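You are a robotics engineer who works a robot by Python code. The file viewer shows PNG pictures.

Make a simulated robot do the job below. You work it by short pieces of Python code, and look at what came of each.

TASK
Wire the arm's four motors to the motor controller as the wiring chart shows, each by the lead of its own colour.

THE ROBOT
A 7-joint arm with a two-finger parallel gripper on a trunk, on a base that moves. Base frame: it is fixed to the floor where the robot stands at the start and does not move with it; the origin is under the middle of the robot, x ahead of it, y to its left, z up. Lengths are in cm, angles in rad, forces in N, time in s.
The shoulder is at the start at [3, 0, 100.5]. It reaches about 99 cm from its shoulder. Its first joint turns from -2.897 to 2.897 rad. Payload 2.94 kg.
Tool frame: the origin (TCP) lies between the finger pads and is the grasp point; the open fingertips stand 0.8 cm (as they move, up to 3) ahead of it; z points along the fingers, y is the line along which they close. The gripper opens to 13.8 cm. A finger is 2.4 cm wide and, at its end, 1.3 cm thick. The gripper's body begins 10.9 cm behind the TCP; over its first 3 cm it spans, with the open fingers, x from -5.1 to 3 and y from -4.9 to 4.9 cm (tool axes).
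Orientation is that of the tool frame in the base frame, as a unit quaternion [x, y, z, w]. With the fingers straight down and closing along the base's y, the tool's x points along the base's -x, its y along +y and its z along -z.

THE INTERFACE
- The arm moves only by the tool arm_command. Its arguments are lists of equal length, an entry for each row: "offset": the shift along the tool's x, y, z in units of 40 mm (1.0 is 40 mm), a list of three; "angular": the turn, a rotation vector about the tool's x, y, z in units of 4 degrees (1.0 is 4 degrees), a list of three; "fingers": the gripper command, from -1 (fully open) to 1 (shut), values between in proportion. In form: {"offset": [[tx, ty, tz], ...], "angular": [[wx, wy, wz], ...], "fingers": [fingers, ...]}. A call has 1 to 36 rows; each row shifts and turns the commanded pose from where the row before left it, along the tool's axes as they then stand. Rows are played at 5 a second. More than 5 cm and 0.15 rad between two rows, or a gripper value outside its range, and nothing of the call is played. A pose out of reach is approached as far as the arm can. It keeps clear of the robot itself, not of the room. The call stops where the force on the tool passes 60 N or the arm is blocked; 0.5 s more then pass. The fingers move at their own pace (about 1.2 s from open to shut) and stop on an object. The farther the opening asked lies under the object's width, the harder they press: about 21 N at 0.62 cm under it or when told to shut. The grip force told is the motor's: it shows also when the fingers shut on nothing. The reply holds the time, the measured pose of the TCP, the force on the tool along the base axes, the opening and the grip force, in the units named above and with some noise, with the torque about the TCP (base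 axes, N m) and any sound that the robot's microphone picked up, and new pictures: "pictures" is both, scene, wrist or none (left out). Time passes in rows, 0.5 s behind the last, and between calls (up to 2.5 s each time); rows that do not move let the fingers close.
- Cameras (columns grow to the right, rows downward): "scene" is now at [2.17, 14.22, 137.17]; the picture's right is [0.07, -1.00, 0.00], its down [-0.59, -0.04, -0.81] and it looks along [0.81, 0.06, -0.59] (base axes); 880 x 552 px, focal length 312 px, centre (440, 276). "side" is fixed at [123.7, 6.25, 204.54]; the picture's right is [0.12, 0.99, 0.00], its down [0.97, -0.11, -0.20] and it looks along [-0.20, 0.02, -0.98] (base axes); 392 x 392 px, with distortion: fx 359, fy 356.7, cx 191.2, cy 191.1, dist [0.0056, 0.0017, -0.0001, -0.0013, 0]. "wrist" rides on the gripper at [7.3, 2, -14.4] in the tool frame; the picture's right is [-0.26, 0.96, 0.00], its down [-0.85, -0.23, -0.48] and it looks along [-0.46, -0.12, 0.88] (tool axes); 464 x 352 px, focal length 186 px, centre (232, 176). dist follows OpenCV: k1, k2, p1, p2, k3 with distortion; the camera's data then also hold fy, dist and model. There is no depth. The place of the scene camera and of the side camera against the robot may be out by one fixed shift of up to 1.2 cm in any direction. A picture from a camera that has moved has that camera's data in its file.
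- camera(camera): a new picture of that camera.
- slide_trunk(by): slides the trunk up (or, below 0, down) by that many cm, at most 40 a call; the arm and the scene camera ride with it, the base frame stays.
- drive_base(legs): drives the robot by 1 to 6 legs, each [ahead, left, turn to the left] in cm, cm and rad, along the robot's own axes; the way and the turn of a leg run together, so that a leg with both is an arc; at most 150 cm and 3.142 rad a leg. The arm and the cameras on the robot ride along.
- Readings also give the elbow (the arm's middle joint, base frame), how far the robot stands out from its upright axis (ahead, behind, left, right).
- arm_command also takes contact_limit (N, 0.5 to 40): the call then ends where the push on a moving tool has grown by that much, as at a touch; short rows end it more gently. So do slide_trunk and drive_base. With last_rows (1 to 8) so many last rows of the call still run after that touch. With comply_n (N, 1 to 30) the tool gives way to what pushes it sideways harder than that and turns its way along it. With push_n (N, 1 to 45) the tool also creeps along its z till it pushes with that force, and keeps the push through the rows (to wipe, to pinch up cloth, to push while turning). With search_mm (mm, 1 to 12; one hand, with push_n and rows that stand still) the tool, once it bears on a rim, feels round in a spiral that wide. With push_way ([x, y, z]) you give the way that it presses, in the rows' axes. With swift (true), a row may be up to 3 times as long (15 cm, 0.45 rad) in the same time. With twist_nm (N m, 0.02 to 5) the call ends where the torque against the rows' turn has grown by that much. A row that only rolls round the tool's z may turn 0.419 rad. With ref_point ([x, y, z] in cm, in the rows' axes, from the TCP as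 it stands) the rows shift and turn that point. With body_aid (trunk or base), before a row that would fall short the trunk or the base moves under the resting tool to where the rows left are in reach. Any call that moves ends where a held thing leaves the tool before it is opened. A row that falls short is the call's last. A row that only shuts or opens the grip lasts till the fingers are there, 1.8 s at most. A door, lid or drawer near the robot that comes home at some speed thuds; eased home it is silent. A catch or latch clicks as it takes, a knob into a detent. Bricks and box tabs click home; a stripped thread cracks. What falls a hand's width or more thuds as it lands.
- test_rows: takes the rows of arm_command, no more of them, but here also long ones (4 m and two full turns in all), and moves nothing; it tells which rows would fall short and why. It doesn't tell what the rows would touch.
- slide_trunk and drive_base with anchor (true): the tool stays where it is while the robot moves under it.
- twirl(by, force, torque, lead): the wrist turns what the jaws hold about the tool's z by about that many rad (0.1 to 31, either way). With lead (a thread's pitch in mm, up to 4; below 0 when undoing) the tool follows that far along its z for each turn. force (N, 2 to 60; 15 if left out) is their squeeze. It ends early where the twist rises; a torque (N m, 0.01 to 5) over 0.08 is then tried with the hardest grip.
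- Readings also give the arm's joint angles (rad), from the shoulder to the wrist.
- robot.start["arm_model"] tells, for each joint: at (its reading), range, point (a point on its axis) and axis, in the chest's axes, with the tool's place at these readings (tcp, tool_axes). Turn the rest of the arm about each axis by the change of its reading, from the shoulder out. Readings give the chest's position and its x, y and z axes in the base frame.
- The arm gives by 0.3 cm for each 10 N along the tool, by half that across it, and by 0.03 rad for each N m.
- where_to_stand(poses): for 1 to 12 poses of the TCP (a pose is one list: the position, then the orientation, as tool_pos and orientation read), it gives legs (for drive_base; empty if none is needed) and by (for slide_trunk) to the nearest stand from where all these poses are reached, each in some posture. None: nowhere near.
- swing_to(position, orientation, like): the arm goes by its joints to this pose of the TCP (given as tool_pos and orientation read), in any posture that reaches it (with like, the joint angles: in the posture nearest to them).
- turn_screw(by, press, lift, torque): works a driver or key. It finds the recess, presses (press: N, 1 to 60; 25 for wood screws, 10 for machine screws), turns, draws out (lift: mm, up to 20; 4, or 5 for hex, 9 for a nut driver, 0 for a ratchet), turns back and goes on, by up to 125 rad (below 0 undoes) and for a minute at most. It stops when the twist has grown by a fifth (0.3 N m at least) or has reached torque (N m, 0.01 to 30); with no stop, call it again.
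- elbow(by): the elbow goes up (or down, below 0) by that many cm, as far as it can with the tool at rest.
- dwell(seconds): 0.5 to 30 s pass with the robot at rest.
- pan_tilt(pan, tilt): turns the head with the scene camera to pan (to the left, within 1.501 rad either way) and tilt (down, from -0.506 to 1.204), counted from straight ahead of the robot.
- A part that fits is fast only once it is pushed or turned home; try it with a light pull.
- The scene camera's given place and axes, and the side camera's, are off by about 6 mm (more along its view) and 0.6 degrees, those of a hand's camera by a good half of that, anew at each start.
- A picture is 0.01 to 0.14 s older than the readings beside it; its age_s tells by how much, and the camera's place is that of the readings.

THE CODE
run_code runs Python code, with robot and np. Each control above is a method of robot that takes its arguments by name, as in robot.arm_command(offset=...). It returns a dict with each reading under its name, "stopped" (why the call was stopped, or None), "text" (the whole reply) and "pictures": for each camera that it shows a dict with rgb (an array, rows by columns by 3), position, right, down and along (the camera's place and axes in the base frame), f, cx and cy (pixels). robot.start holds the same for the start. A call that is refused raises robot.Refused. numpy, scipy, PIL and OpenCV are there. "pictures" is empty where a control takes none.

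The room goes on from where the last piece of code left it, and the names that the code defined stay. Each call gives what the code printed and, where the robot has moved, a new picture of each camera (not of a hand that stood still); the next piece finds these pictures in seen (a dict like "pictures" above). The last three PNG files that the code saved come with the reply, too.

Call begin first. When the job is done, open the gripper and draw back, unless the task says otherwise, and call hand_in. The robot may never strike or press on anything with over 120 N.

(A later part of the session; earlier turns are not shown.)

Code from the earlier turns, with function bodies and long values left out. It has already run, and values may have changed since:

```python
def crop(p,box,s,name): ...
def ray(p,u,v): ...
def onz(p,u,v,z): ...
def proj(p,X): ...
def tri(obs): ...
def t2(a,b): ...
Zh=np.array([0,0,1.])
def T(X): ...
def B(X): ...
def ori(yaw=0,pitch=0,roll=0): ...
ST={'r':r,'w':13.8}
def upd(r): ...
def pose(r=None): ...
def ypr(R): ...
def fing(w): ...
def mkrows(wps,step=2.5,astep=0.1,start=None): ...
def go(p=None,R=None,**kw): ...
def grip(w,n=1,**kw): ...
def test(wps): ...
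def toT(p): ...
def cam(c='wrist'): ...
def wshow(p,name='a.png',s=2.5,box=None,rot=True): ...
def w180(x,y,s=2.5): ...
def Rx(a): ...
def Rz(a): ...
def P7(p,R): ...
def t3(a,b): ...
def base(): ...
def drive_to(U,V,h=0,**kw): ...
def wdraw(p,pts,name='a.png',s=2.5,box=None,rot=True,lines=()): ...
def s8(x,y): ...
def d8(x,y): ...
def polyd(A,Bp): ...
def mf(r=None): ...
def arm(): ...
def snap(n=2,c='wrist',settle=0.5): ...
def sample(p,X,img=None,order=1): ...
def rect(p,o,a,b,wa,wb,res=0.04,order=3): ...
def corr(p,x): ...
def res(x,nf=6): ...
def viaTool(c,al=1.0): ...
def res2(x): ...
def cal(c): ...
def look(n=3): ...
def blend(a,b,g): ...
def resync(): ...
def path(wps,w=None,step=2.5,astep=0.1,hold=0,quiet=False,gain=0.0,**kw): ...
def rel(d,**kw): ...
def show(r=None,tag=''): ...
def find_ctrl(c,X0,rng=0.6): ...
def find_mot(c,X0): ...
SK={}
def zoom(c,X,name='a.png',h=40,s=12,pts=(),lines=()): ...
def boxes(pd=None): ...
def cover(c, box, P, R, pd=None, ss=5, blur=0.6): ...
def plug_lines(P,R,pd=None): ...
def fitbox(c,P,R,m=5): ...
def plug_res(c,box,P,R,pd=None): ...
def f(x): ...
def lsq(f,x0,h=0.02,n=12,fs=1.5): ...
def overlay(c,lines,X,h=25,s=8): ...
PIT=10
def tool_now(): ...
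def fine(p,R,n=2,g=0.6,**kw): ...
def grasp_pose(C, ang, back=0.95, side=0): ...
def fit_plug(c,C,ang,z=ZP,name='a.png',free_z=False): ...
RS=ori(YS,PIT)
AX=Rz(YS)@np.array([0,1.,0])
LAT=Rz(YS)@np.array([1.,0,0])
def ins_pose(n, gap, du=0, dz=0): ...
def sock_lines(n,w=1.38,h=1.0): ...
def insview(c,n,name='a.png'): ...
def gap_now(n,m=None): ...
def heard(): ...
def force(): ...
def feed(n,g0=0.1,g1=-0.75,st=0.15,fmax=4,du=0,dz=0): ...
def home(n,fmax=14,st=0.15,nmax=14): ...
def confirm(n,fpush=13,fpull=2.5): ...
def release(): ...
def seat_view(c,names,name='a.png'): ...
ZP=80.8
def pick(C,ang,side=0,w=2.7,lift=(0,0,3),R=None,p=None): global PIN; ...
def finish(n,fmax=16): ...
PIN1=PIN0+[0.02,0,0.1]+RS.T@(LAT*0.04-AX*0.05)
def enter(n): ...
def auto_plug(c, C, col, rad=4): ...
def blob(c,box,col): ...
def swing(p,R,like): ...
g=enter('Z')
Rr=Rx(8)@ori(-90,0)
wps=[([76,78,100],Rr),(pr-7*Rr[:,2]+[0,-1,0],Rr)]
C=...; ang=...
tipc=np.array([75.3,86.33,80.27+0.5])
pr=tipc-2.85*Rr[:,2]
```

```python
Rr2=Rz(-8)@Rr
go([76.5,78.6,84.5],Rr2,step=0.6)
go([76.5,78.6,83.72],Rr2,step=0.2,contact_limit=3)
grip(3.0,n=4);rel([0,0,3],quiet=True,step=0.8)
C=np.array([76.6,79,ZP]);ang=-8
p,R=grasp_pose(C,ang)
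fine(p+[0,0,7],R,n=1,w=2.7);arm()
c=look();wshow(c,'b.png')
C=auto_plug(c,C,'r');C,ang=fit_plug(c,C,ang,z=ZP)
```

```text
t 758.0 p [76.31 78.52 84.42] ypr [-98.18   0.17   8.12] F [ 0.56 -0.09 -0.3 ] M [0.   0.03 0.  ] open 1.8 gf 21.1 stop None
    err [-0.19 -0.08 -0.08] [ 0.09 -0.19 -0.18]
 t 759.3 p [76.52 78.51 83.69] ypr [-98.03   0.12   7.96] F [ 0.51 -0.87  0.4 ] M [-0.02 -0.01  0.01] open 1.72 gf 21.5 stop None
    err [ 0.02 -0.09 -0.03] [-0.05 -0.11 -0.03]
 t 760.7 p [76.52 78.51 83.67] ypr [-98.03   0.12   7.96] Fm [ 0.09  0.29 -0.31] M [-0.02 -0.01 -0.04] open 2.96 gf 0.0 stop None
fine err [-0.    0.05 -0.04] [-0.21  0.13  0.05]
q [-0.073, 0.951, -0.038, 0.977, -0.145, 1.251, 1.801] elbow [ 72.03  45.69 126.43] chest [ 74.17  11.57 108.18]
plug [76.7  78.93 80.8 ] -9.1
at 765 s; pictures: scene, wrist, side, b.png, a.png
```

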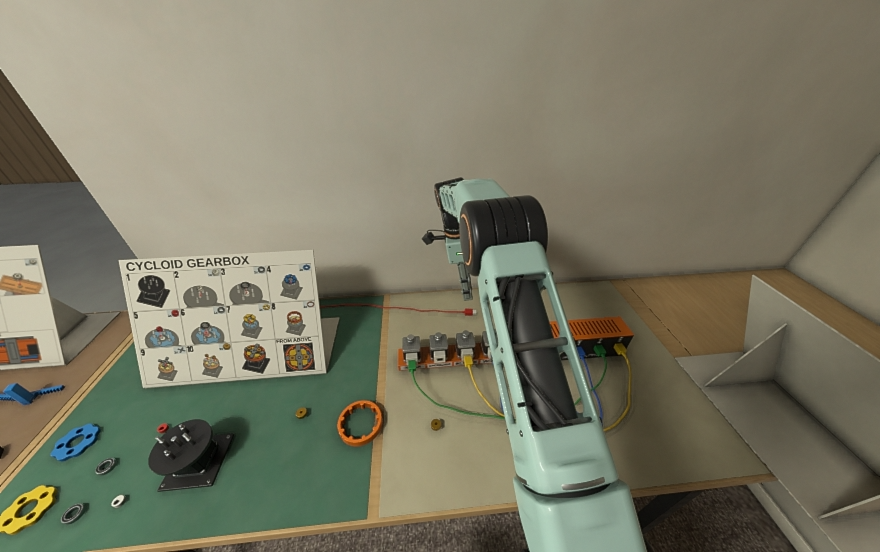

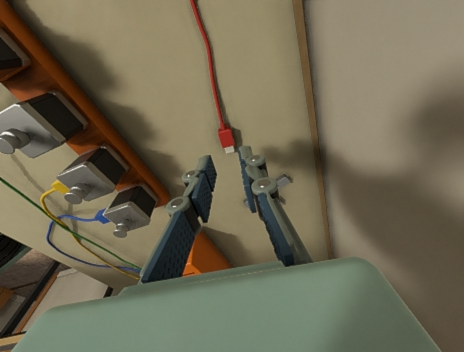

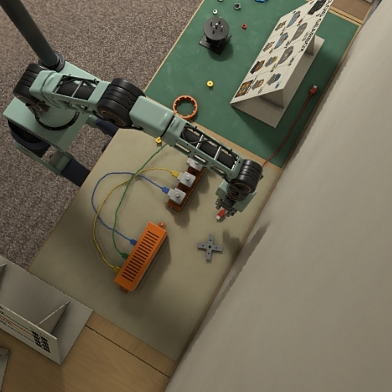

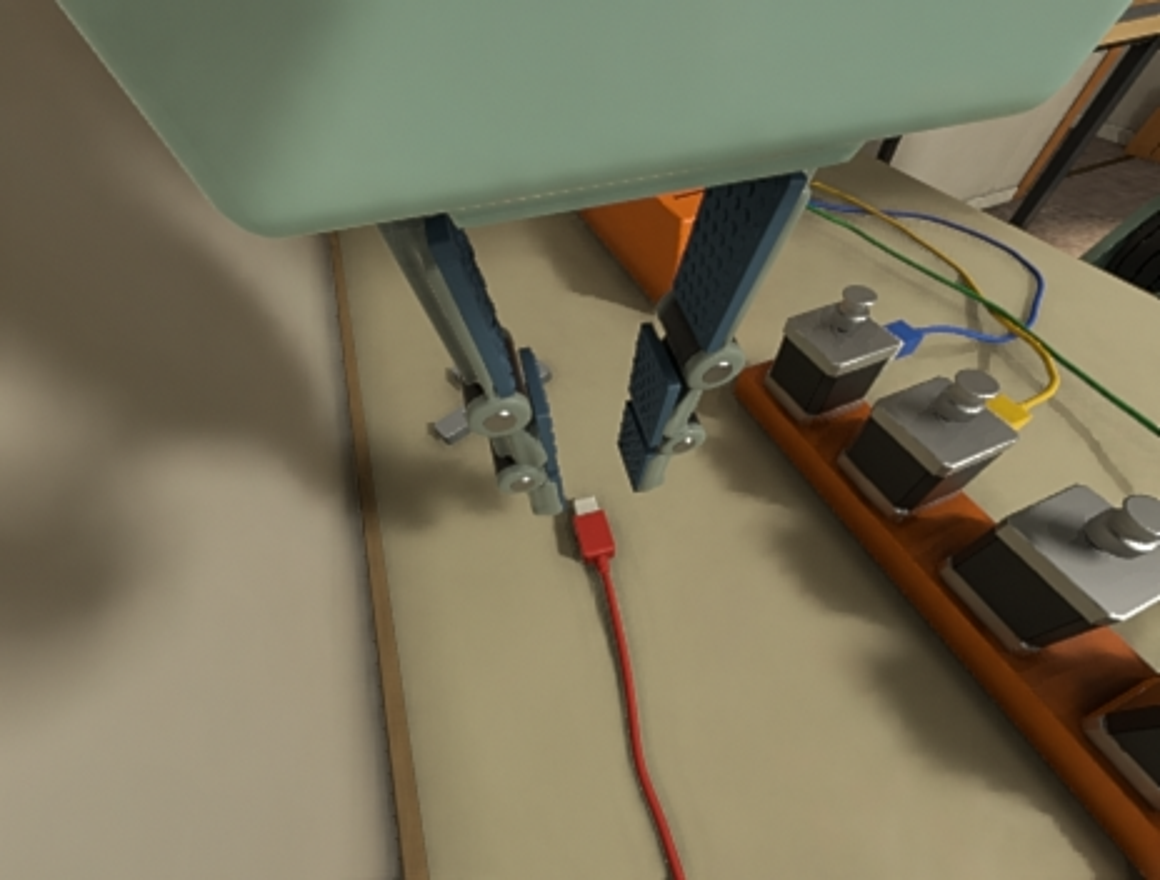

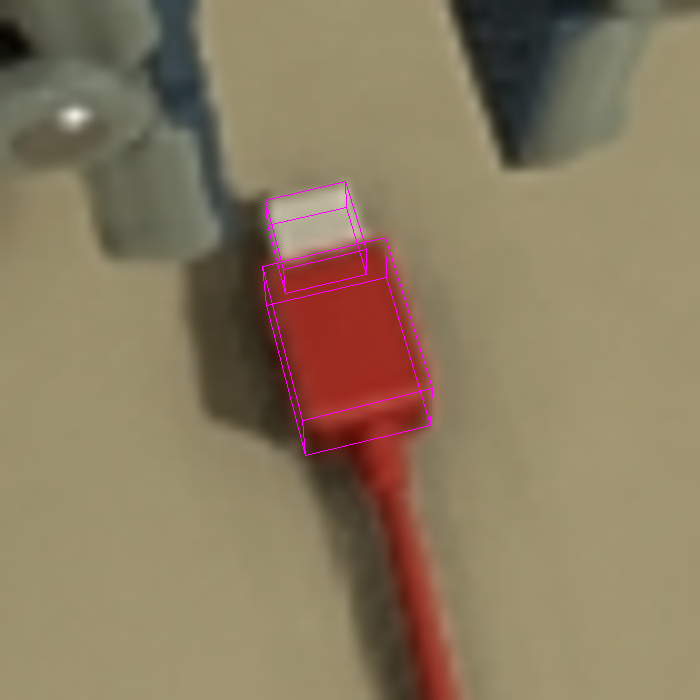

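```python
h=pick(C,ang,lift=(0.5,0,3.5))
if h is not None and 1.6<ST['r']['opening']<1.8:
    PIN=PIN1.copy()
    wps=[([79,80,100],ori(-75,20))]
    if 'every row' in test(wps)['text']:
        path(wps,step=0.8,astep=0.05)
        r=upd(robot.slide_trunk(by=11,contact_limit=6));resync();show();arm()
        test([([79,80,125],ori(-40,45)),([75,79,138],ori(-20,65)),([70,77,145],ori(-10,72)),([70,74,155],ori(0,75))])
```

```text
fine err [-0.08  0.09 -0.01] [-0.13 -0.29 -0.26]
fine err [ 0.01 -0.04 -0.04] [-0.1   0.23  0.23]
 t 774.0 p [75.7  79.   83.45] ypr [-98.82   9.72  -0.09] Fm [ 0.02 -0.11  0.13] M [-0.01  0.06  0.  ] open 1.88 gf 0.1 stop None
 t 775.2 p [75.7  79.   83.44] ypr [-98.82   9.72  -0.09] Fm [-0.   -0.14 -0.1 ] M [ 0.03 -0.04  0.01] open 1.7 gf 20.9 stop None
tool at grasp [75.76 79.05 83.39]
 t 777.3 p [76.21 78.91 86.98] ypr [-98.82   9.72  -0.09] F [0.18 0.26 0.  ] M [ 0.   -0.04 -0.01] open 1.7 gf 20.6 stop None
    err [-0.05 -0.17  0.05] [-0.04  0.29  0.24]
every row is in reach
 t 781.7 p [78.97 79.93 99.99] ypr [-74.97  19.74   0.26] F [-0.18  0.24  1.  ] M [ 0.01 -0.04 -0.01] open 1.7 gf 20.8 stop None
    err [-0.03 -0.07 -0.01] [0.17 0.31 0.12]
 t 789.0 p [ 78.98  79.95 110.97] ypr [-75.09  19.74   0.28] F [-0.44 -0.07 -0.8 ] M [-0.04 -0.03  0.06] open 1.7 gf 20.6 stop None
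q [-0.087, 0.801, -0.033, 1.019, -0.328, 1.262, 1.461] elbow [ 71.81  42.78 141.89] chest [ 74.02  11.57 119.3 ]
every row is in reach
at 789 s; pictures: scene, wrist, side, a.png
```

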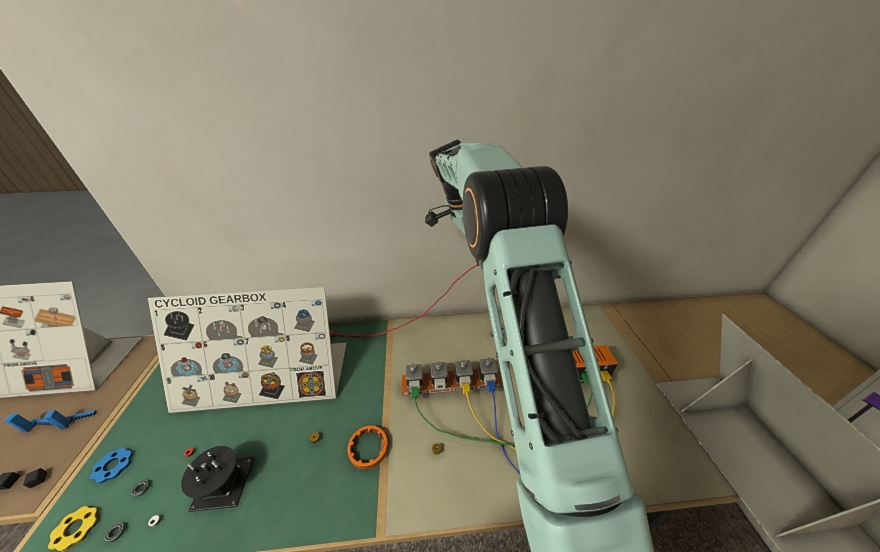

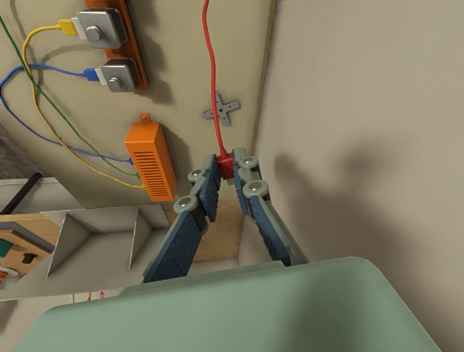

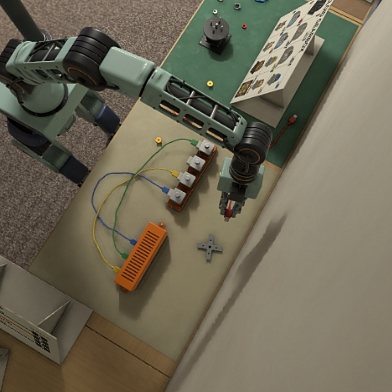

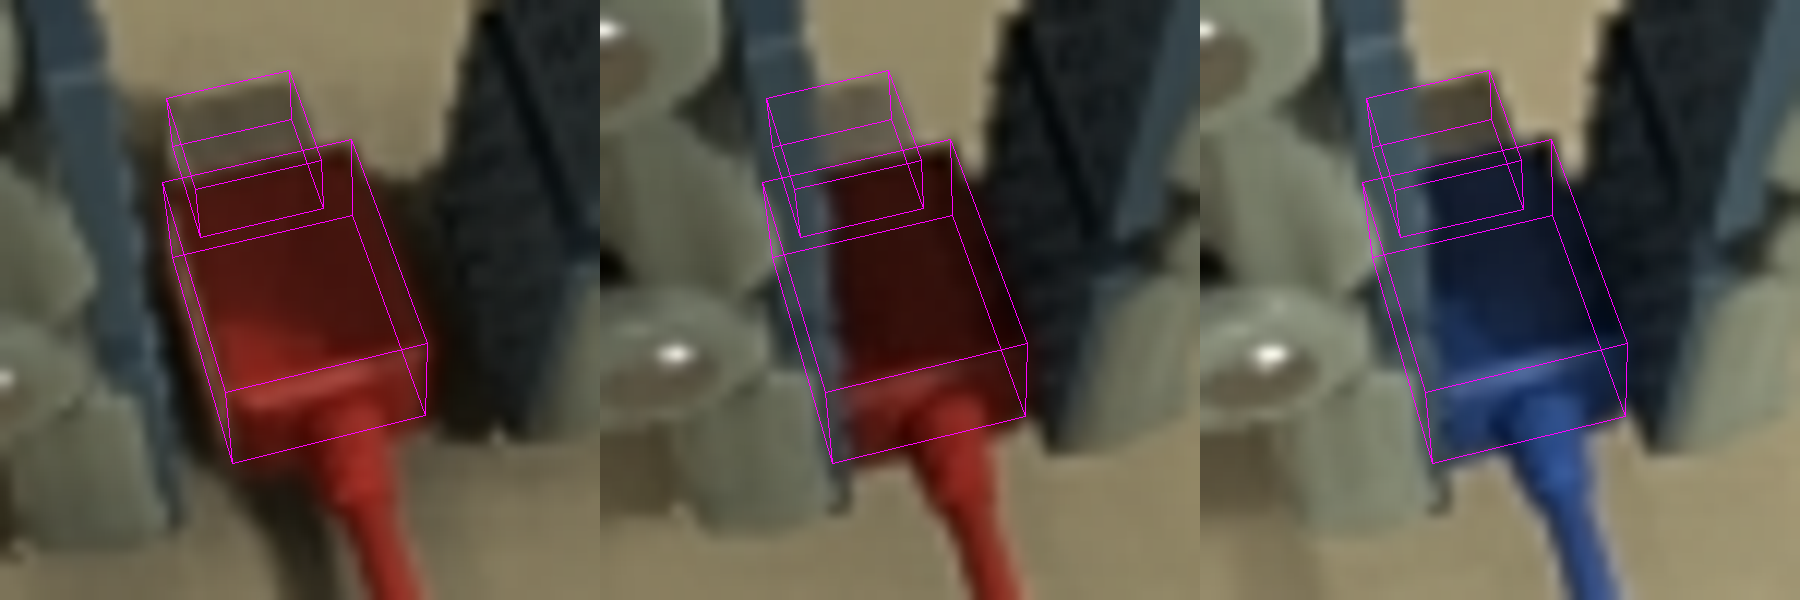

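```python
PIN=PIN1+RS.T@(AX*0.03+Zh*0.04)
path([([78,80,125],ori(-40,45)),([74,79,136],ori(-20,65))],step=0.7,astep=0.04);arm()
Da=cam('side');crop(Da,(160,90,340,270),5,'b.png')
path([([68,78,141],ori(-10,72)),([68,77,146],ori(-5,74)),([70,75,155],ori(0,75))],step=0.5,astep=0.04,hold=3)
r=upd(robot.dwell(seconds=3));arm()
```

```text
t 797.7 p [ 73.87  78.92 136.07] ypr [-19.8   65.13  -0.18] F [0.88 0.15 0.7 ] M [ 0.02 -0.01  0.  ] open 1.7 gf 21.2 stop None
    err [-0.13 -0.08  0.07] [ 0.1  -0.12  0.04]
q [-0.351, 0.115, -0.148, 1.759, -1.208, 0.517, 1.422] elbow [ 71.92  21.63 154.79] chest [ 74.02  11.59 119.3 ]
 t 808.9 p [ 69.7   74.91 155.05] ypr [ 0.81 75.13 -0.57] Fm [-0.07  0.34 -0.19] M [ 0.02  0.01 -0.02] open 1.7 gf 21.1 stop None
    err [-0.3  -0.09  0.05] [ 0.13 -0.15  0.26]
q [-0.59, -0.112, -0.405, 1.583, -0.496, 0.393, 0.463] elbow [ 75.69  14.58 155.32] chest [ 74.03  11.58 119.31]
at 812 s; pictures: scene, wrist, side, b.png
```

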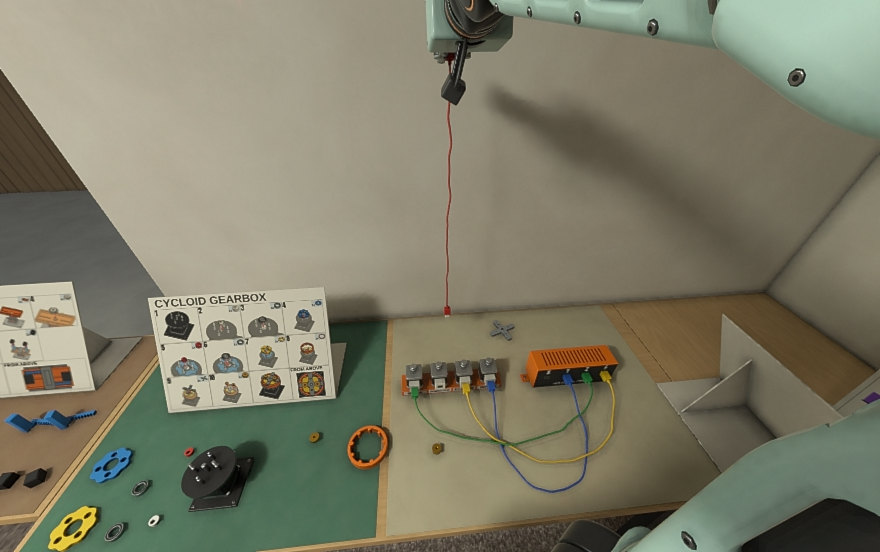

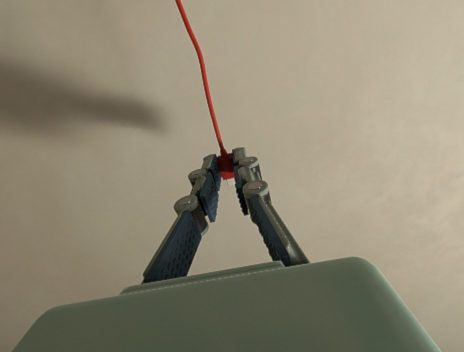

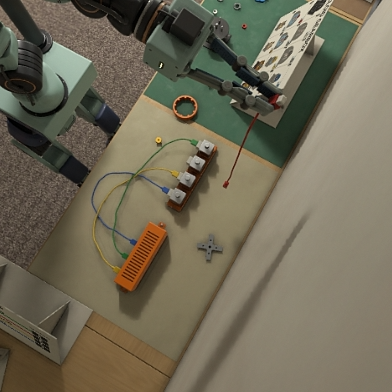

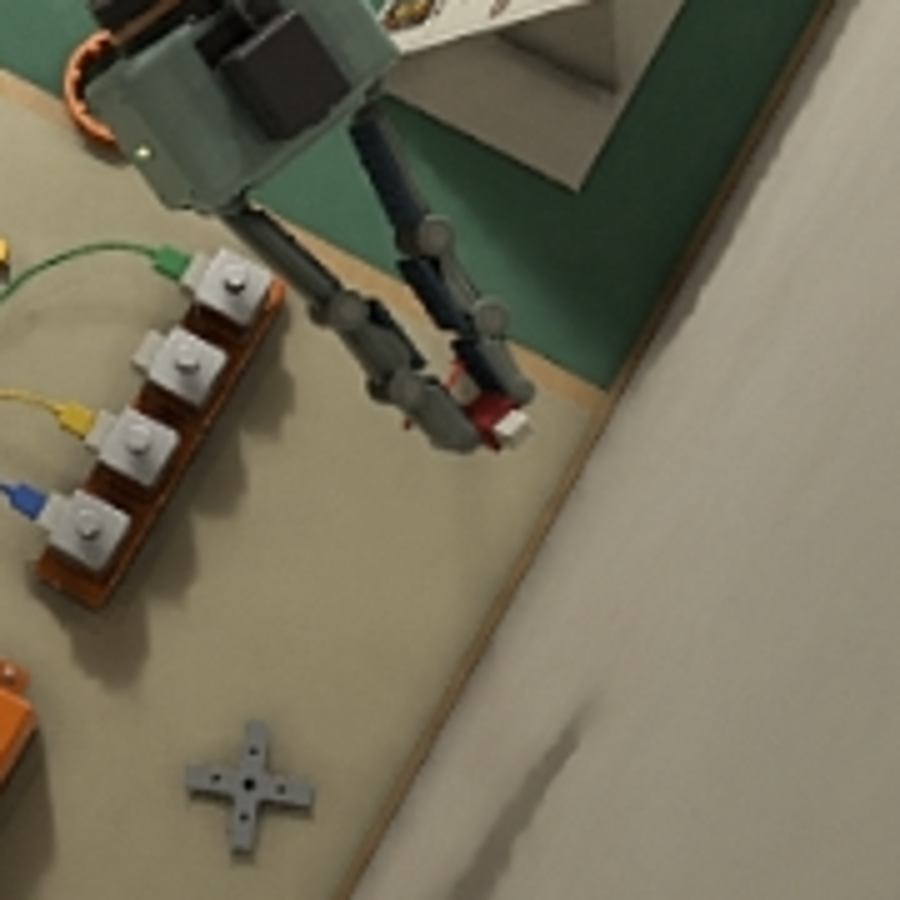

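```python
wps=[([86,69,155],ori(35,75))]
if 'every row' in test(wps)['text']:
    path(wps,step=0.6,astep=0.04,hold=2);arm()
    r=drive_to(86,3,anchor=True);resync();arm()
    w0=[([108,50,155],ori(42,76)),([119,38.5,150],ori(44,74))]
    w1=[([121,37,141.9],ori(44,72))]
    w2=[([116,40,139.8],ori(48,70)),([110,43.5,137.8],ori(52,66)),([101,48,132.5],ori(55,58)),([88,52,121],ori(58,40)),([76,53,109],ori(58,22)),([68,53.5,98],ori(40,12))]
    off,an=mkrows(w0+w1+w2,step=10,astep=0.4)
    t=robot.test_rows(offset=off,angular=an,fingers=[1]*len(off))['text'];print(t)
    if 'every row' in t:
        path(w0,step=0.6,astep=0.04,hold=2,gain=0.5);r=upd(robot.dwell(seconds=3));arm()
        Sa=cam('scene');Da=cam('side');crop(Da,(0,200,120,320),7,'b.png')
```

```text
every row is in reach
 t 822.2 p [ 85.94  69.02 155.02] ypr [34.23 75.05  0.86] Fm [ 0.23 -0.27 -0.47] M [0.04 0.   0.01] open 1.7 gf 20.5 stop None
    err [-0.06  0.02  0.02] [-0.09  0.21  0.06]
q [-1.496, -0.73, -1.278, 1.323, 0.079, 0.899, -0.791] elbow [ 97.81  16.02 146.7 ] chest [ 74.02  11.57 119.31]
 t 826.2 p [ 85.42  68.76 155.16] ypr [34.34 75.05  0.98] F [-0.82  0.27 -0.7 ] M [-0.02 -0.03 -0.01] open 1.7 gf 21.4 stop None
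base [85.86  3.21  0.  ] [-41.3, 4.1]
q [-1.847, -0.602, -1.48, 1.267, 0.049, 0.709, -0.668] elbow [104.7   14.86 149.05] chest [ 85.96   3.19 119.19]
every row is in reach
 t 843.4 p [119.    38.39 149.99] ypr [45.   74.13 -1.4 ] Fm [-0.   -0.25 -0.31] M [-0.01 -0.01  0.02] open 1.7 gf 21.1 stop None
    err [-0.   -0.11 -0.01] [ 0.36 -0.18 -0.35]
q [-1.234, -1.056, -1.196, 1.028, 0.009, 1.616, -1.012] elbow [116.29  -0.97 138.17] chest [ 85.97   3.18 119.18]
at 847 s; pictures: scene, wrist, side, b.png
```

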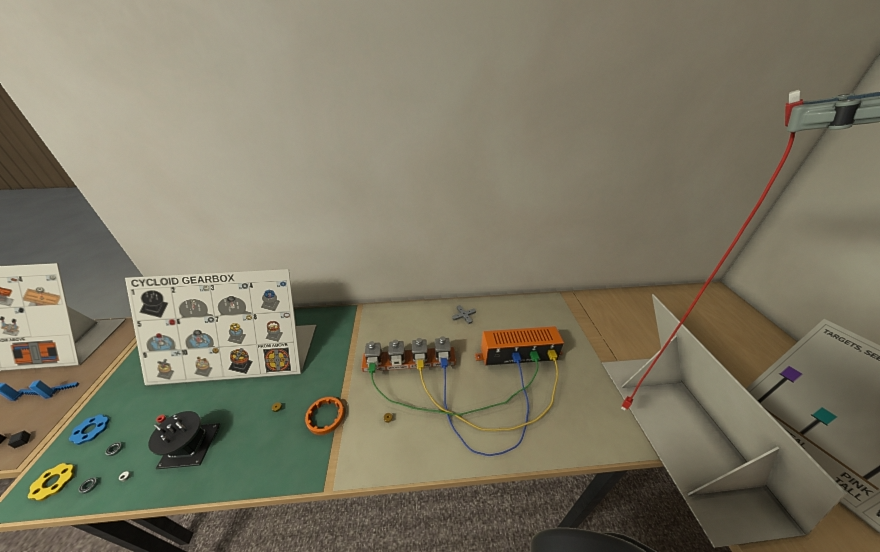

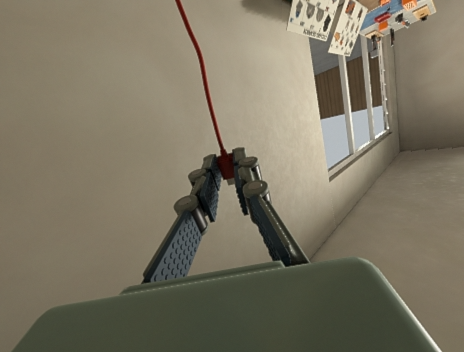

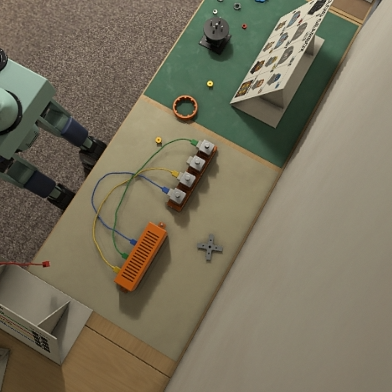

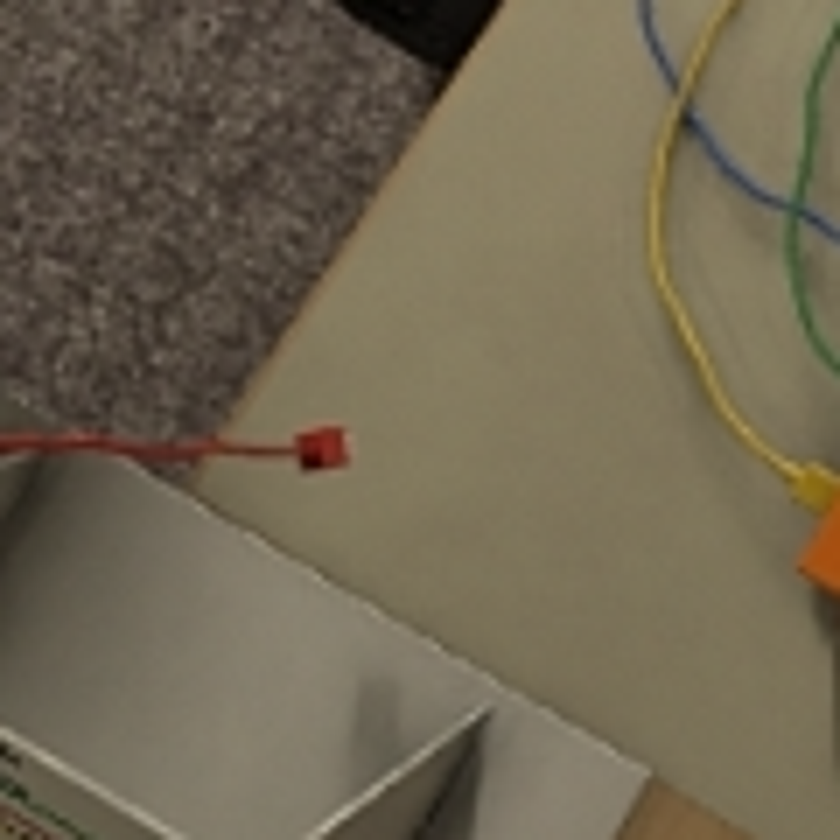

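```python
path(w1,step=0.4,astep=0.04,hold=3);r=upd(robot.dwell(seconds=3))
path(w2[:4],step=0.7,astep=0.04,hold=3);arm()
Sa=cam('scene');Da=cam('side');crop(Sa,(500,370,680,510),6,'a.png');crop(Da,(10,200,130,320),7,'b.png')
```

```text
t 851.8 p [120.97  36.93 141.79] ypr [43.14 71.67  0.65] Fm [-0.23 -0.23 -0.64] M [-0.   -0.01  0.  ] open 1.7 gf 20.8 stop None
    err [-0.03 -0.07 -0.11] [-0.38 -0.08 -0.24]
 t 868.7 p [ 87.87  52.01 121.  ] ypr [57.9  40.09  0.44] Fm [-0.08  0.02 -0.24] M [ 0.03 -0.02 -0.01] open 1.7 gf 20.1 stop None
    err [-0.13  0.01  0.  ] [-0.23  0.26  0.18]
q [-1.543, -0.785, -1.445, 1.92, -0.236, 0.923, -0.93] elbow [111.04   8.69 144.93] chest [ 85.98   3.18 119.14]
at 869 s; pictures: scene, wrist, side, a.png, b.png
```

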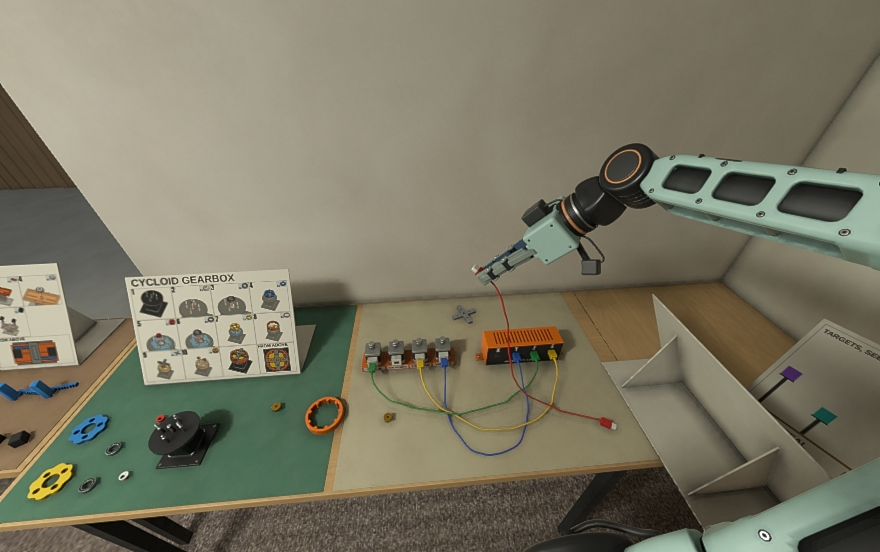

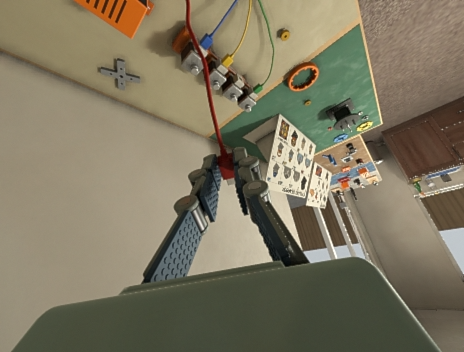

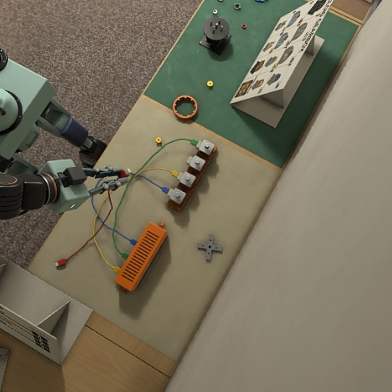

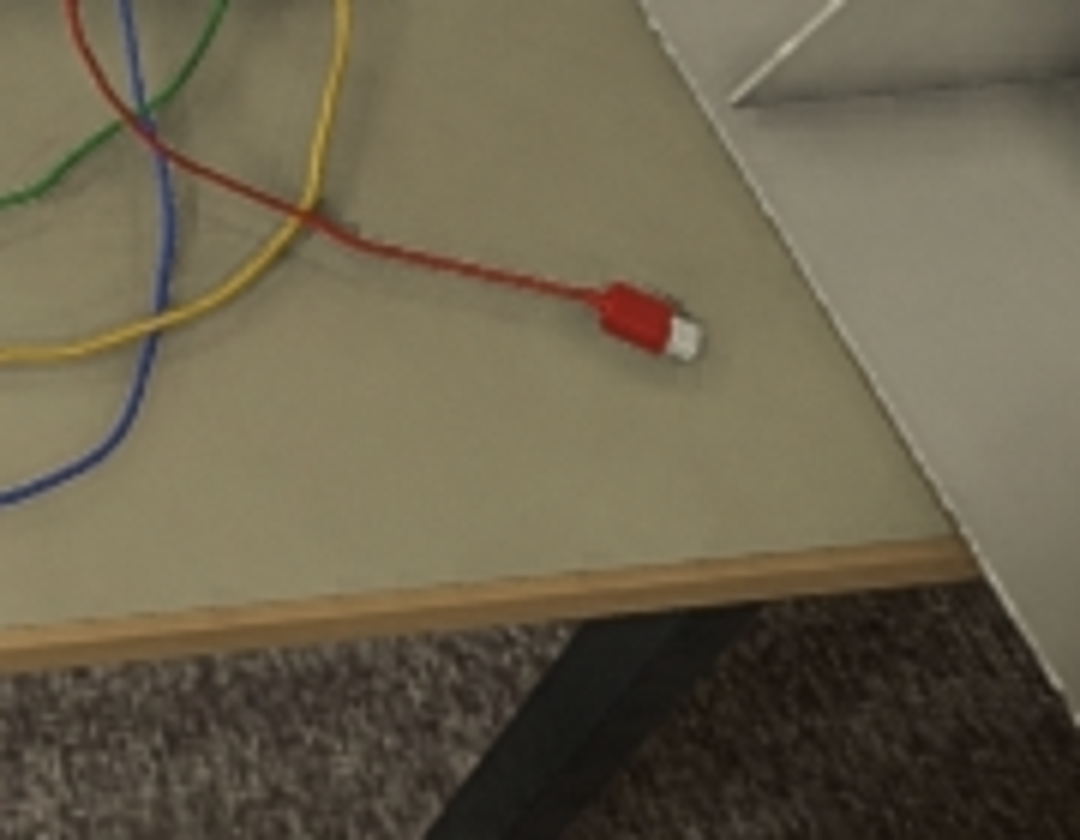

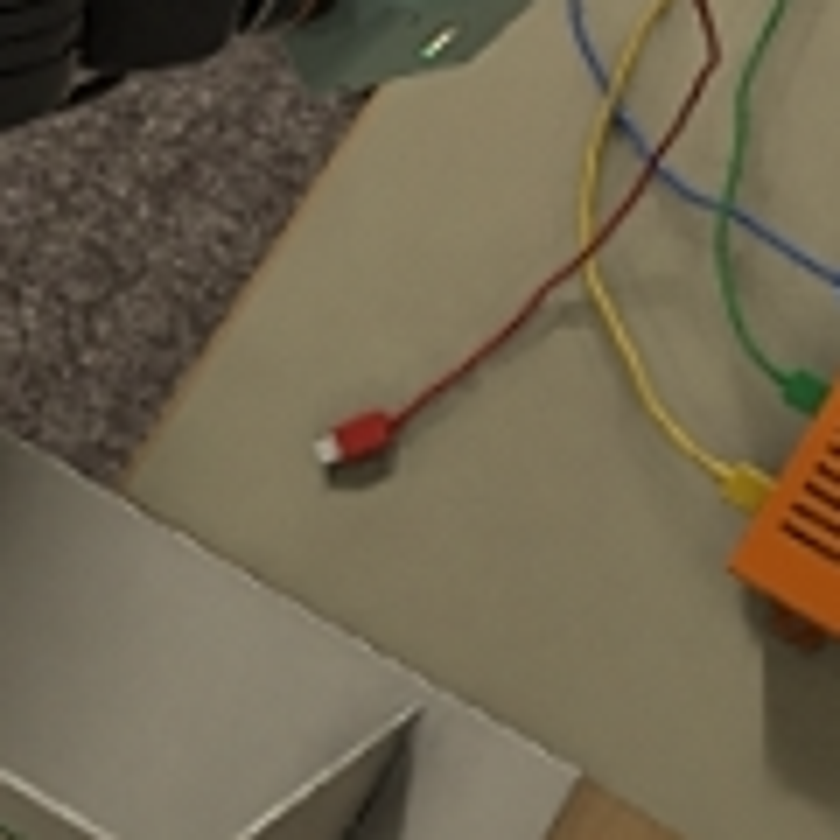

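```python
path(w2[4:],step=0.7,astep=0.04,hold=1);arm()
r=upd(robot.slide_trunk(by=-13,anchor=True));resync();arm()
wps=[([66,54,92],RS)]
if 'every row' in test(wps+[(ins_pose('SHOULDER',-1.5),RS)])['text']:
    path(wps,step=0.7,astep=0.05,gain=0.5)
    fine(ins_pose('SHOULDER',1.2),RS,n=2,step=0.5,contact_limit=5);arm()
    c=look();insview(c,'SHOULDER','b.png')
```

```text
t 878.7 p [67.59 53.48 98.2 ] ypr [40.35 12.1  -0.22] F [ 0.97  0.71 -0.9 ] M [0.01 0.01 0.03] open 1.7 gf 20.7 stop None
    err [-0.41 -0.02  0.2 ] [ 0.21 -0.1   0.31]
q [-2.7, -0.754, -2.142, 1.944, -0.904, 0.714, 0.34] elbow [ 94.5   30.85 144.23] chest [ 85.97   3.16 119.17]
q [-2.538, -0.611, -1.888, 1.817, -0.66, 0.983, 0.162] elbow [ 95.44  25.48 135.18] chest [ 85.91   3.12 106.52]
every row is in reach
 t 884.5 p [66.06 54.06 91.77] ypr [-0.92 10.31  0.11] F [ 0.86  0.01 -0.4 ] M [-0.02  0.03  0.05] open 1.7 gf 20.7 stop None
    err [ 0.06  0.06 -0.23] [ 0.32  0.1  -0.15]
fine err [ 0.01  0.07 -0.11] [-0.16  0.01 -0.19]
q [-2.779, -0.864, -2.018, 1.792, -1.066, 1.018, 1.194] elbow [ 93.12  33.76 128.19] chest [ 85.83   3.15 106.28]
at 890 s; pictures: scene, wrist, side, b.png
```

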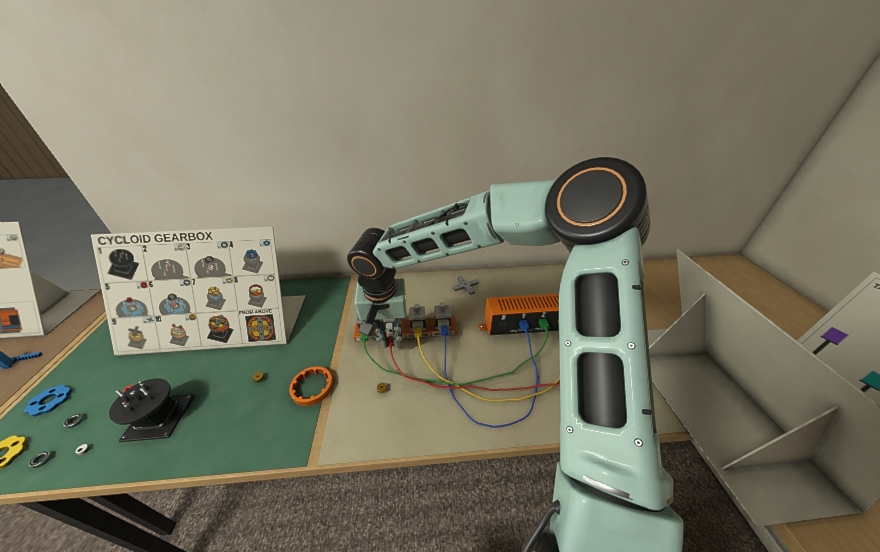

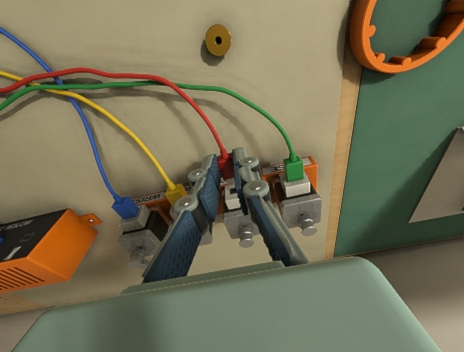

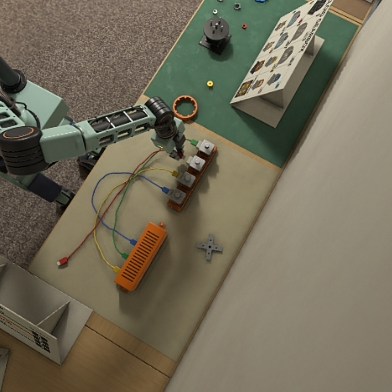

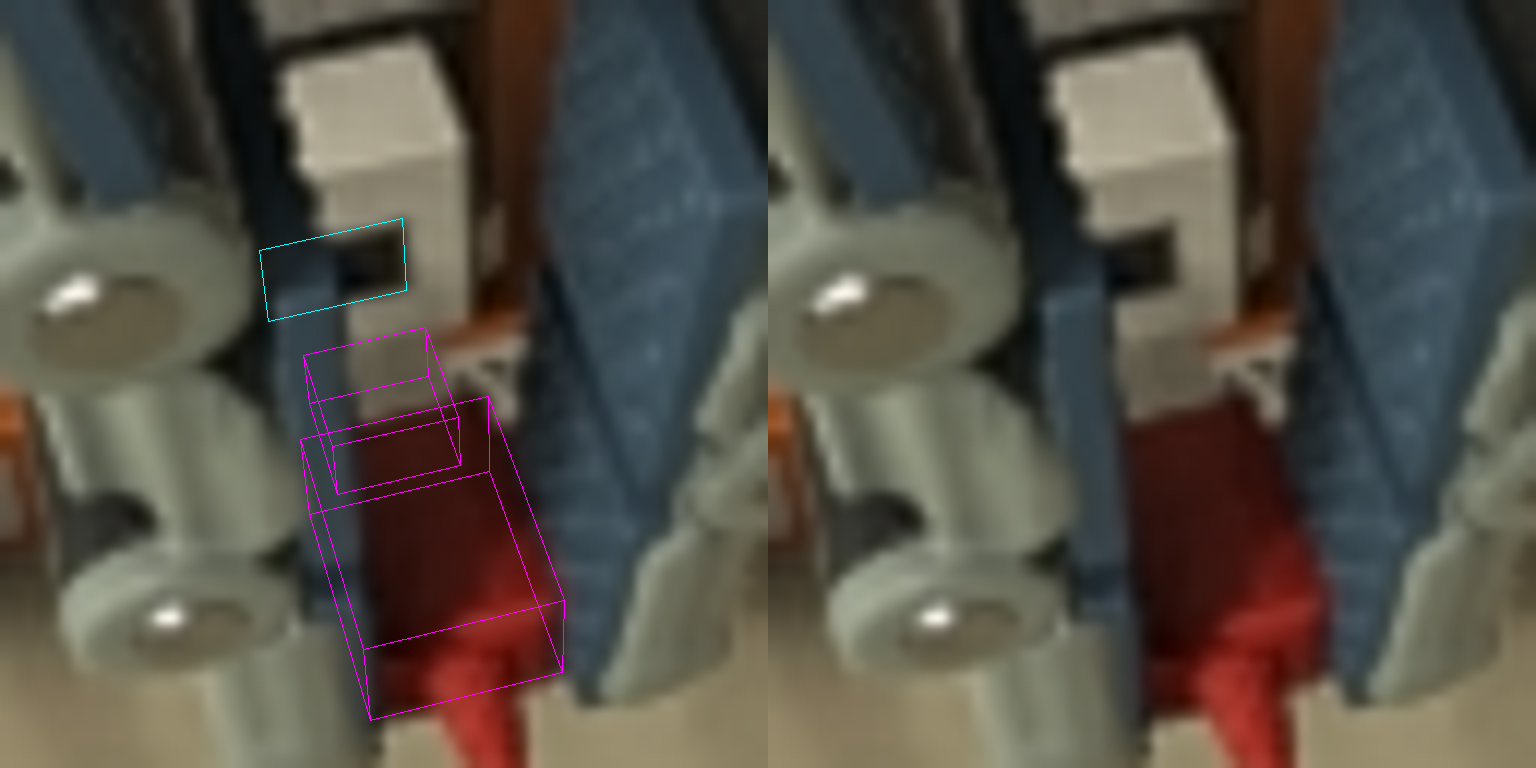

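```python
g=enter('SHOULDER')
if g[1]<-0.18: finish('SHOULDER')
arm()
```

```text
fine err [ 0.06 -0.08 -0.06] [-0.16  0.11 -0.04]
[ 0.05  0.59 -0.07]
0.25 [-0.01  0.39  0.09] [ 0.14 -0.01 -0.07] [-0.03 -0.01 -0.03] 1.7 []
0.1 [0.   0.2  0.05] [-0.19  0.11 -0.54] [0.03 0.03 0.02] 1.7 []
-0.05 [ 0.1   0.04 -0.13] [ 0.24 -0.09 -0.13] [0.02 0.04 0.03] 1.7 []
-0.2 [-0.05 -0.06 -0.1 ] [ 0.44 -0.76 -1.42] [-0.06  0.01  0.04] 1.7 []
-0.35 [ 0.03 -0.31 -0.1 ] [-0.13 -1.59 -2.71] [-0.17 -0.02  0.  ] 1.7 []
-0.5 [ 0.04 -0.34 -0.04] [ 1.68 -2.96 -2.95] [-0.17 -0.05 -0.02] 1.7 []
[ 0.03 -0.36 -0.08]
0 [ 0.06 -0.33  0.02] [ 1.76 -4.64 -0.8 ] [-0.12 -0.04 -0.06] 1.7 []
1 [ 0.1  -0.53 -0.01] [-0.13 -5.24 -0.45] [-0.13  0.04  0.01] 1.7 []
2 [ 0.09 -0.58 -0.01] [ 0.02 -6.55 -0.23] [-0.16 -0.03 -0.01] 1.7 []
3 [ 0.05 -0.62 -0.07] [ 0.45 -8.26 -0.33] [-0.2   0.03  0.  ] 1.7 []
4 [ 0.05 -0.65 -0.06] [ 0.51 -8.79 -0.23] [-0.24  0.   -0.02] 1.7 []
5 [-0.03 -0.74 -0.02] [  0.28 -11.46   0.02] [-0.28 -0.02 -0.01] 1.7 []
6 [ 0.09 -0.98 -0.07] [ 0.02 -8.99 -1.12] [-0.2  -0.01  0.  ] 1.7 ['heard: snap']
push [ 0.09 -1.04 -0.06] [-0.05 -9.23 -0.6 ] []
push [ 0.03 -1.01 -0.19] [  0.67 -11.55  -0.56] []
push [ 0.02 -1.02 -0.18] [  1.15 -13.8   -0.08] []
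pull [ 0.01 -1.03 -0.18] [-1.19 -9.61 -0.71] []
pull [ 0.03 -1.02 -0.18] [-0.04 -5.73 -1.2 ] []
pull [ 0.02 -1.04 -0.17] [-1.03 -5.54 -1.11] []
pull [ 0.02 -1.02 -0.17] [-1.31 -3.24 -1.48] []
pull [ 0.03 -1.02 -0.18] [-1.01 -0.5  -0.32] []
pull [ 0.02 -1.01 -0.18] [-0.01 -0.06 -0.19] []
pull [ 0.02 -1.01 -0.17] [-0.06  2.68  2.3 ] []
rest [ 0.02 -1.03 -0.17] [0.12 0.65 2.61]
 t 916.7 p [66.03 57.87 87.25] ypr [-0.82  9.8   0.1 ] Fm [-0.04 -0.01  0.76] M [ 0.01 -0.01 -0.01] open 2.75 gf 0.1 stop None
q [-2.744, -0.81, -1.923, 1.686, -0.962, 1.152, 1.084] elbow [ 93.48  31.98 130.19] chest [ 85.89   3.07 106.22]
at 920 s; pictures: scene, wrist, side, b.png, a.png
```

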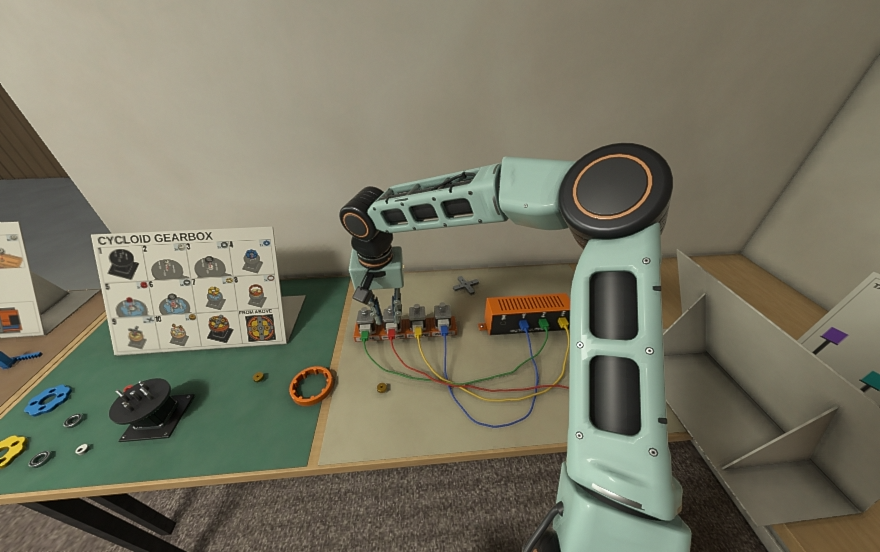

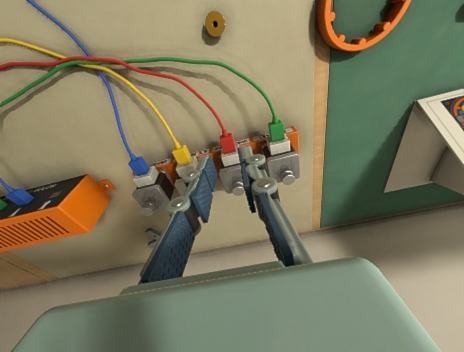

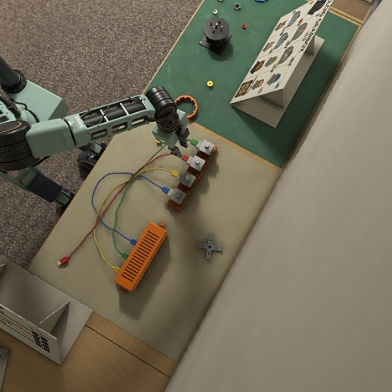

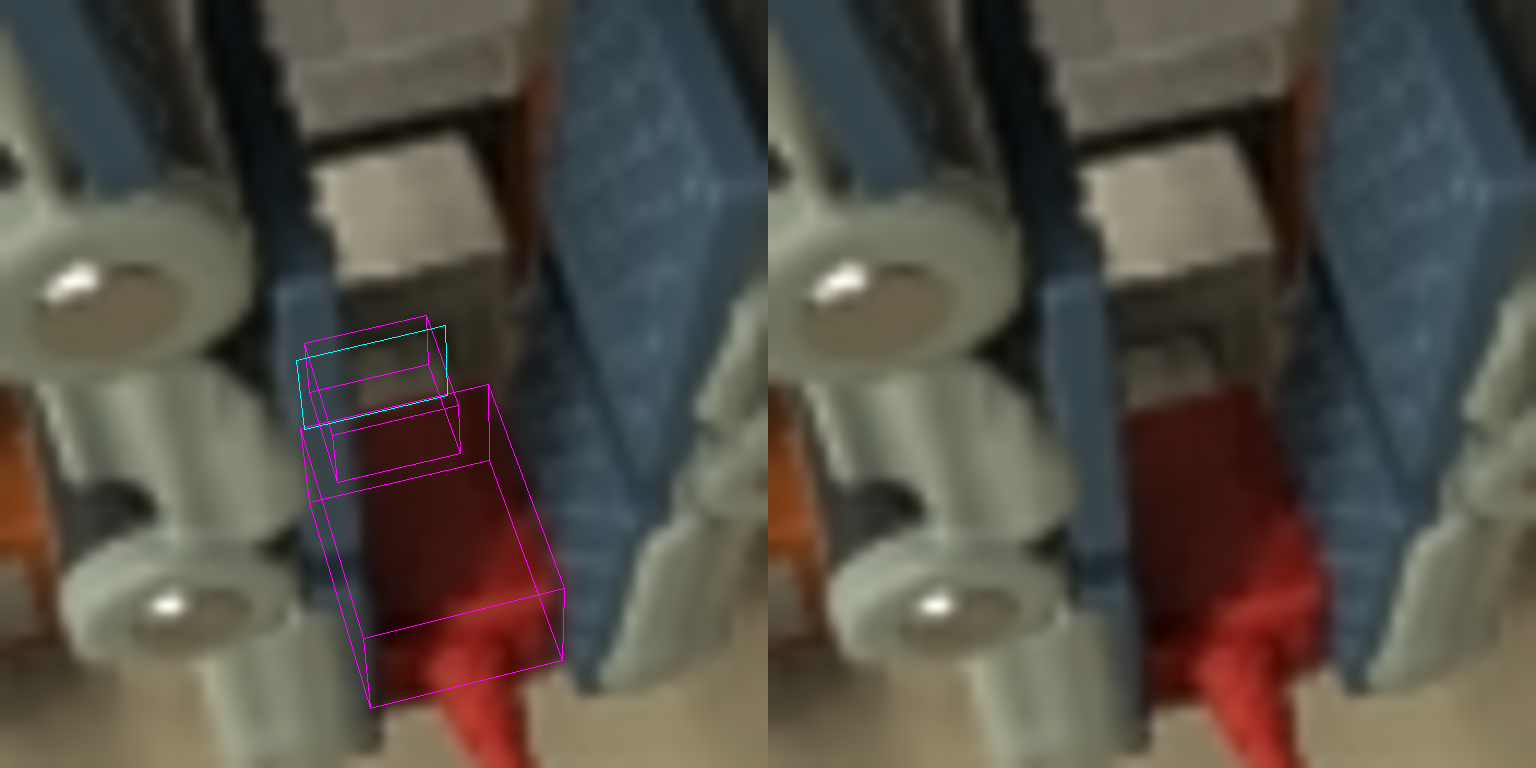

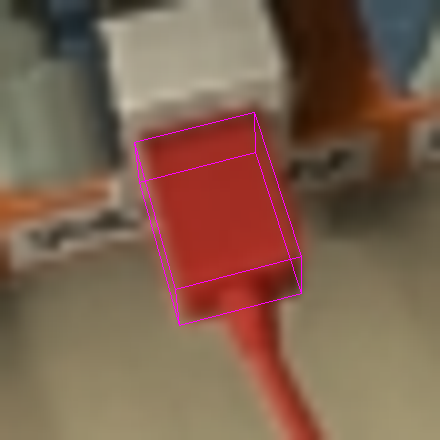

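```python
path([([70,56,108],ori(0,PIT)),([88,50,116],ori(-10,15))]);arm()
try: swing([94,48,115],ori(-30,15),[0.3,0.1,0,1.7,0,1.1,0.3])
except robot.Refused as e: print('refused',e)
Ds=cam('side');C=onz(Ds,*blob(Ds,(40,240,90,290),'r'),81.2)+[0.3,0.2,0];ang=-20;print(C)
p,R=grasp_pose(C,ang)
wps=[([108,42,104],R),(p+[0,0,12],R)]
if 'every row' in test(wps+[(p,R)])['text']:
    path(wps,gain=0.5);fine(p+[0,0,7],R,n=1);arm()
    c=look();wshow(c,'b.png')
    C=auto_plug(c,C,'r');C,ang=fit_plug(c,C,ang,z=ZP)
```

```text
t 923.2 p [ 88.01  49.95 116.12] ypr [-10.05  15.2    0.19] F [ 0.26  0.32 -0.3 ] M [-0.01 -0.01 -0.03] open 2.75 gf 0.0 stop None
    err [ 0.01 -0.05  0.12] [0.23 0.15 0.  ]
q [-1.724, -0.545, -1.229, 1.717, -0.679, 1.412, 0.707] elbow [102.84  11.97 137.62] chest [ 85.87   3.09 106.26]
 t 927.4 p [ 93.88  48.02 114.98] ypr [-30.    15.25  -0.07] F [-0.2  0.1 -1.2] M [0.01 0.04 0.  ] open 2.75 gf 0.1 stop None
q [0.166, -0.07, 0.035, 1.773, -0.108, 1.196, 0.424] elbow [ 86.09   6.99 142.43] chest [ 86.02   3.01 106.39]
[116.19  40.04  81.2 ]
every row is in reach
 t 931.6 p [115.38  40.09  95.52] ypr [-110.02    9.82   -0.37] F [-0.46 -0.21  0.6 ] M [0.02 0.01 0.02] open 2.75 gf 0.0 stop None
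    err [ 0.08 -0.28  0.09] [-0.28  0.3  -0.08]
fine err [-0.   -0.07 -0.16] [-0.27  0.15 -0.11]
q [0.482, 0.368, -0.152, 1.963, -0.162, 0.778, 1.415] elbow [ 93.84  20.33 138.82] chest [ 86.     3.01 106.38]
plug [116.48  39.9   80.8 ] -25.0
at 935 s; pictures: scene, wrist, side, b.png, a.png
```

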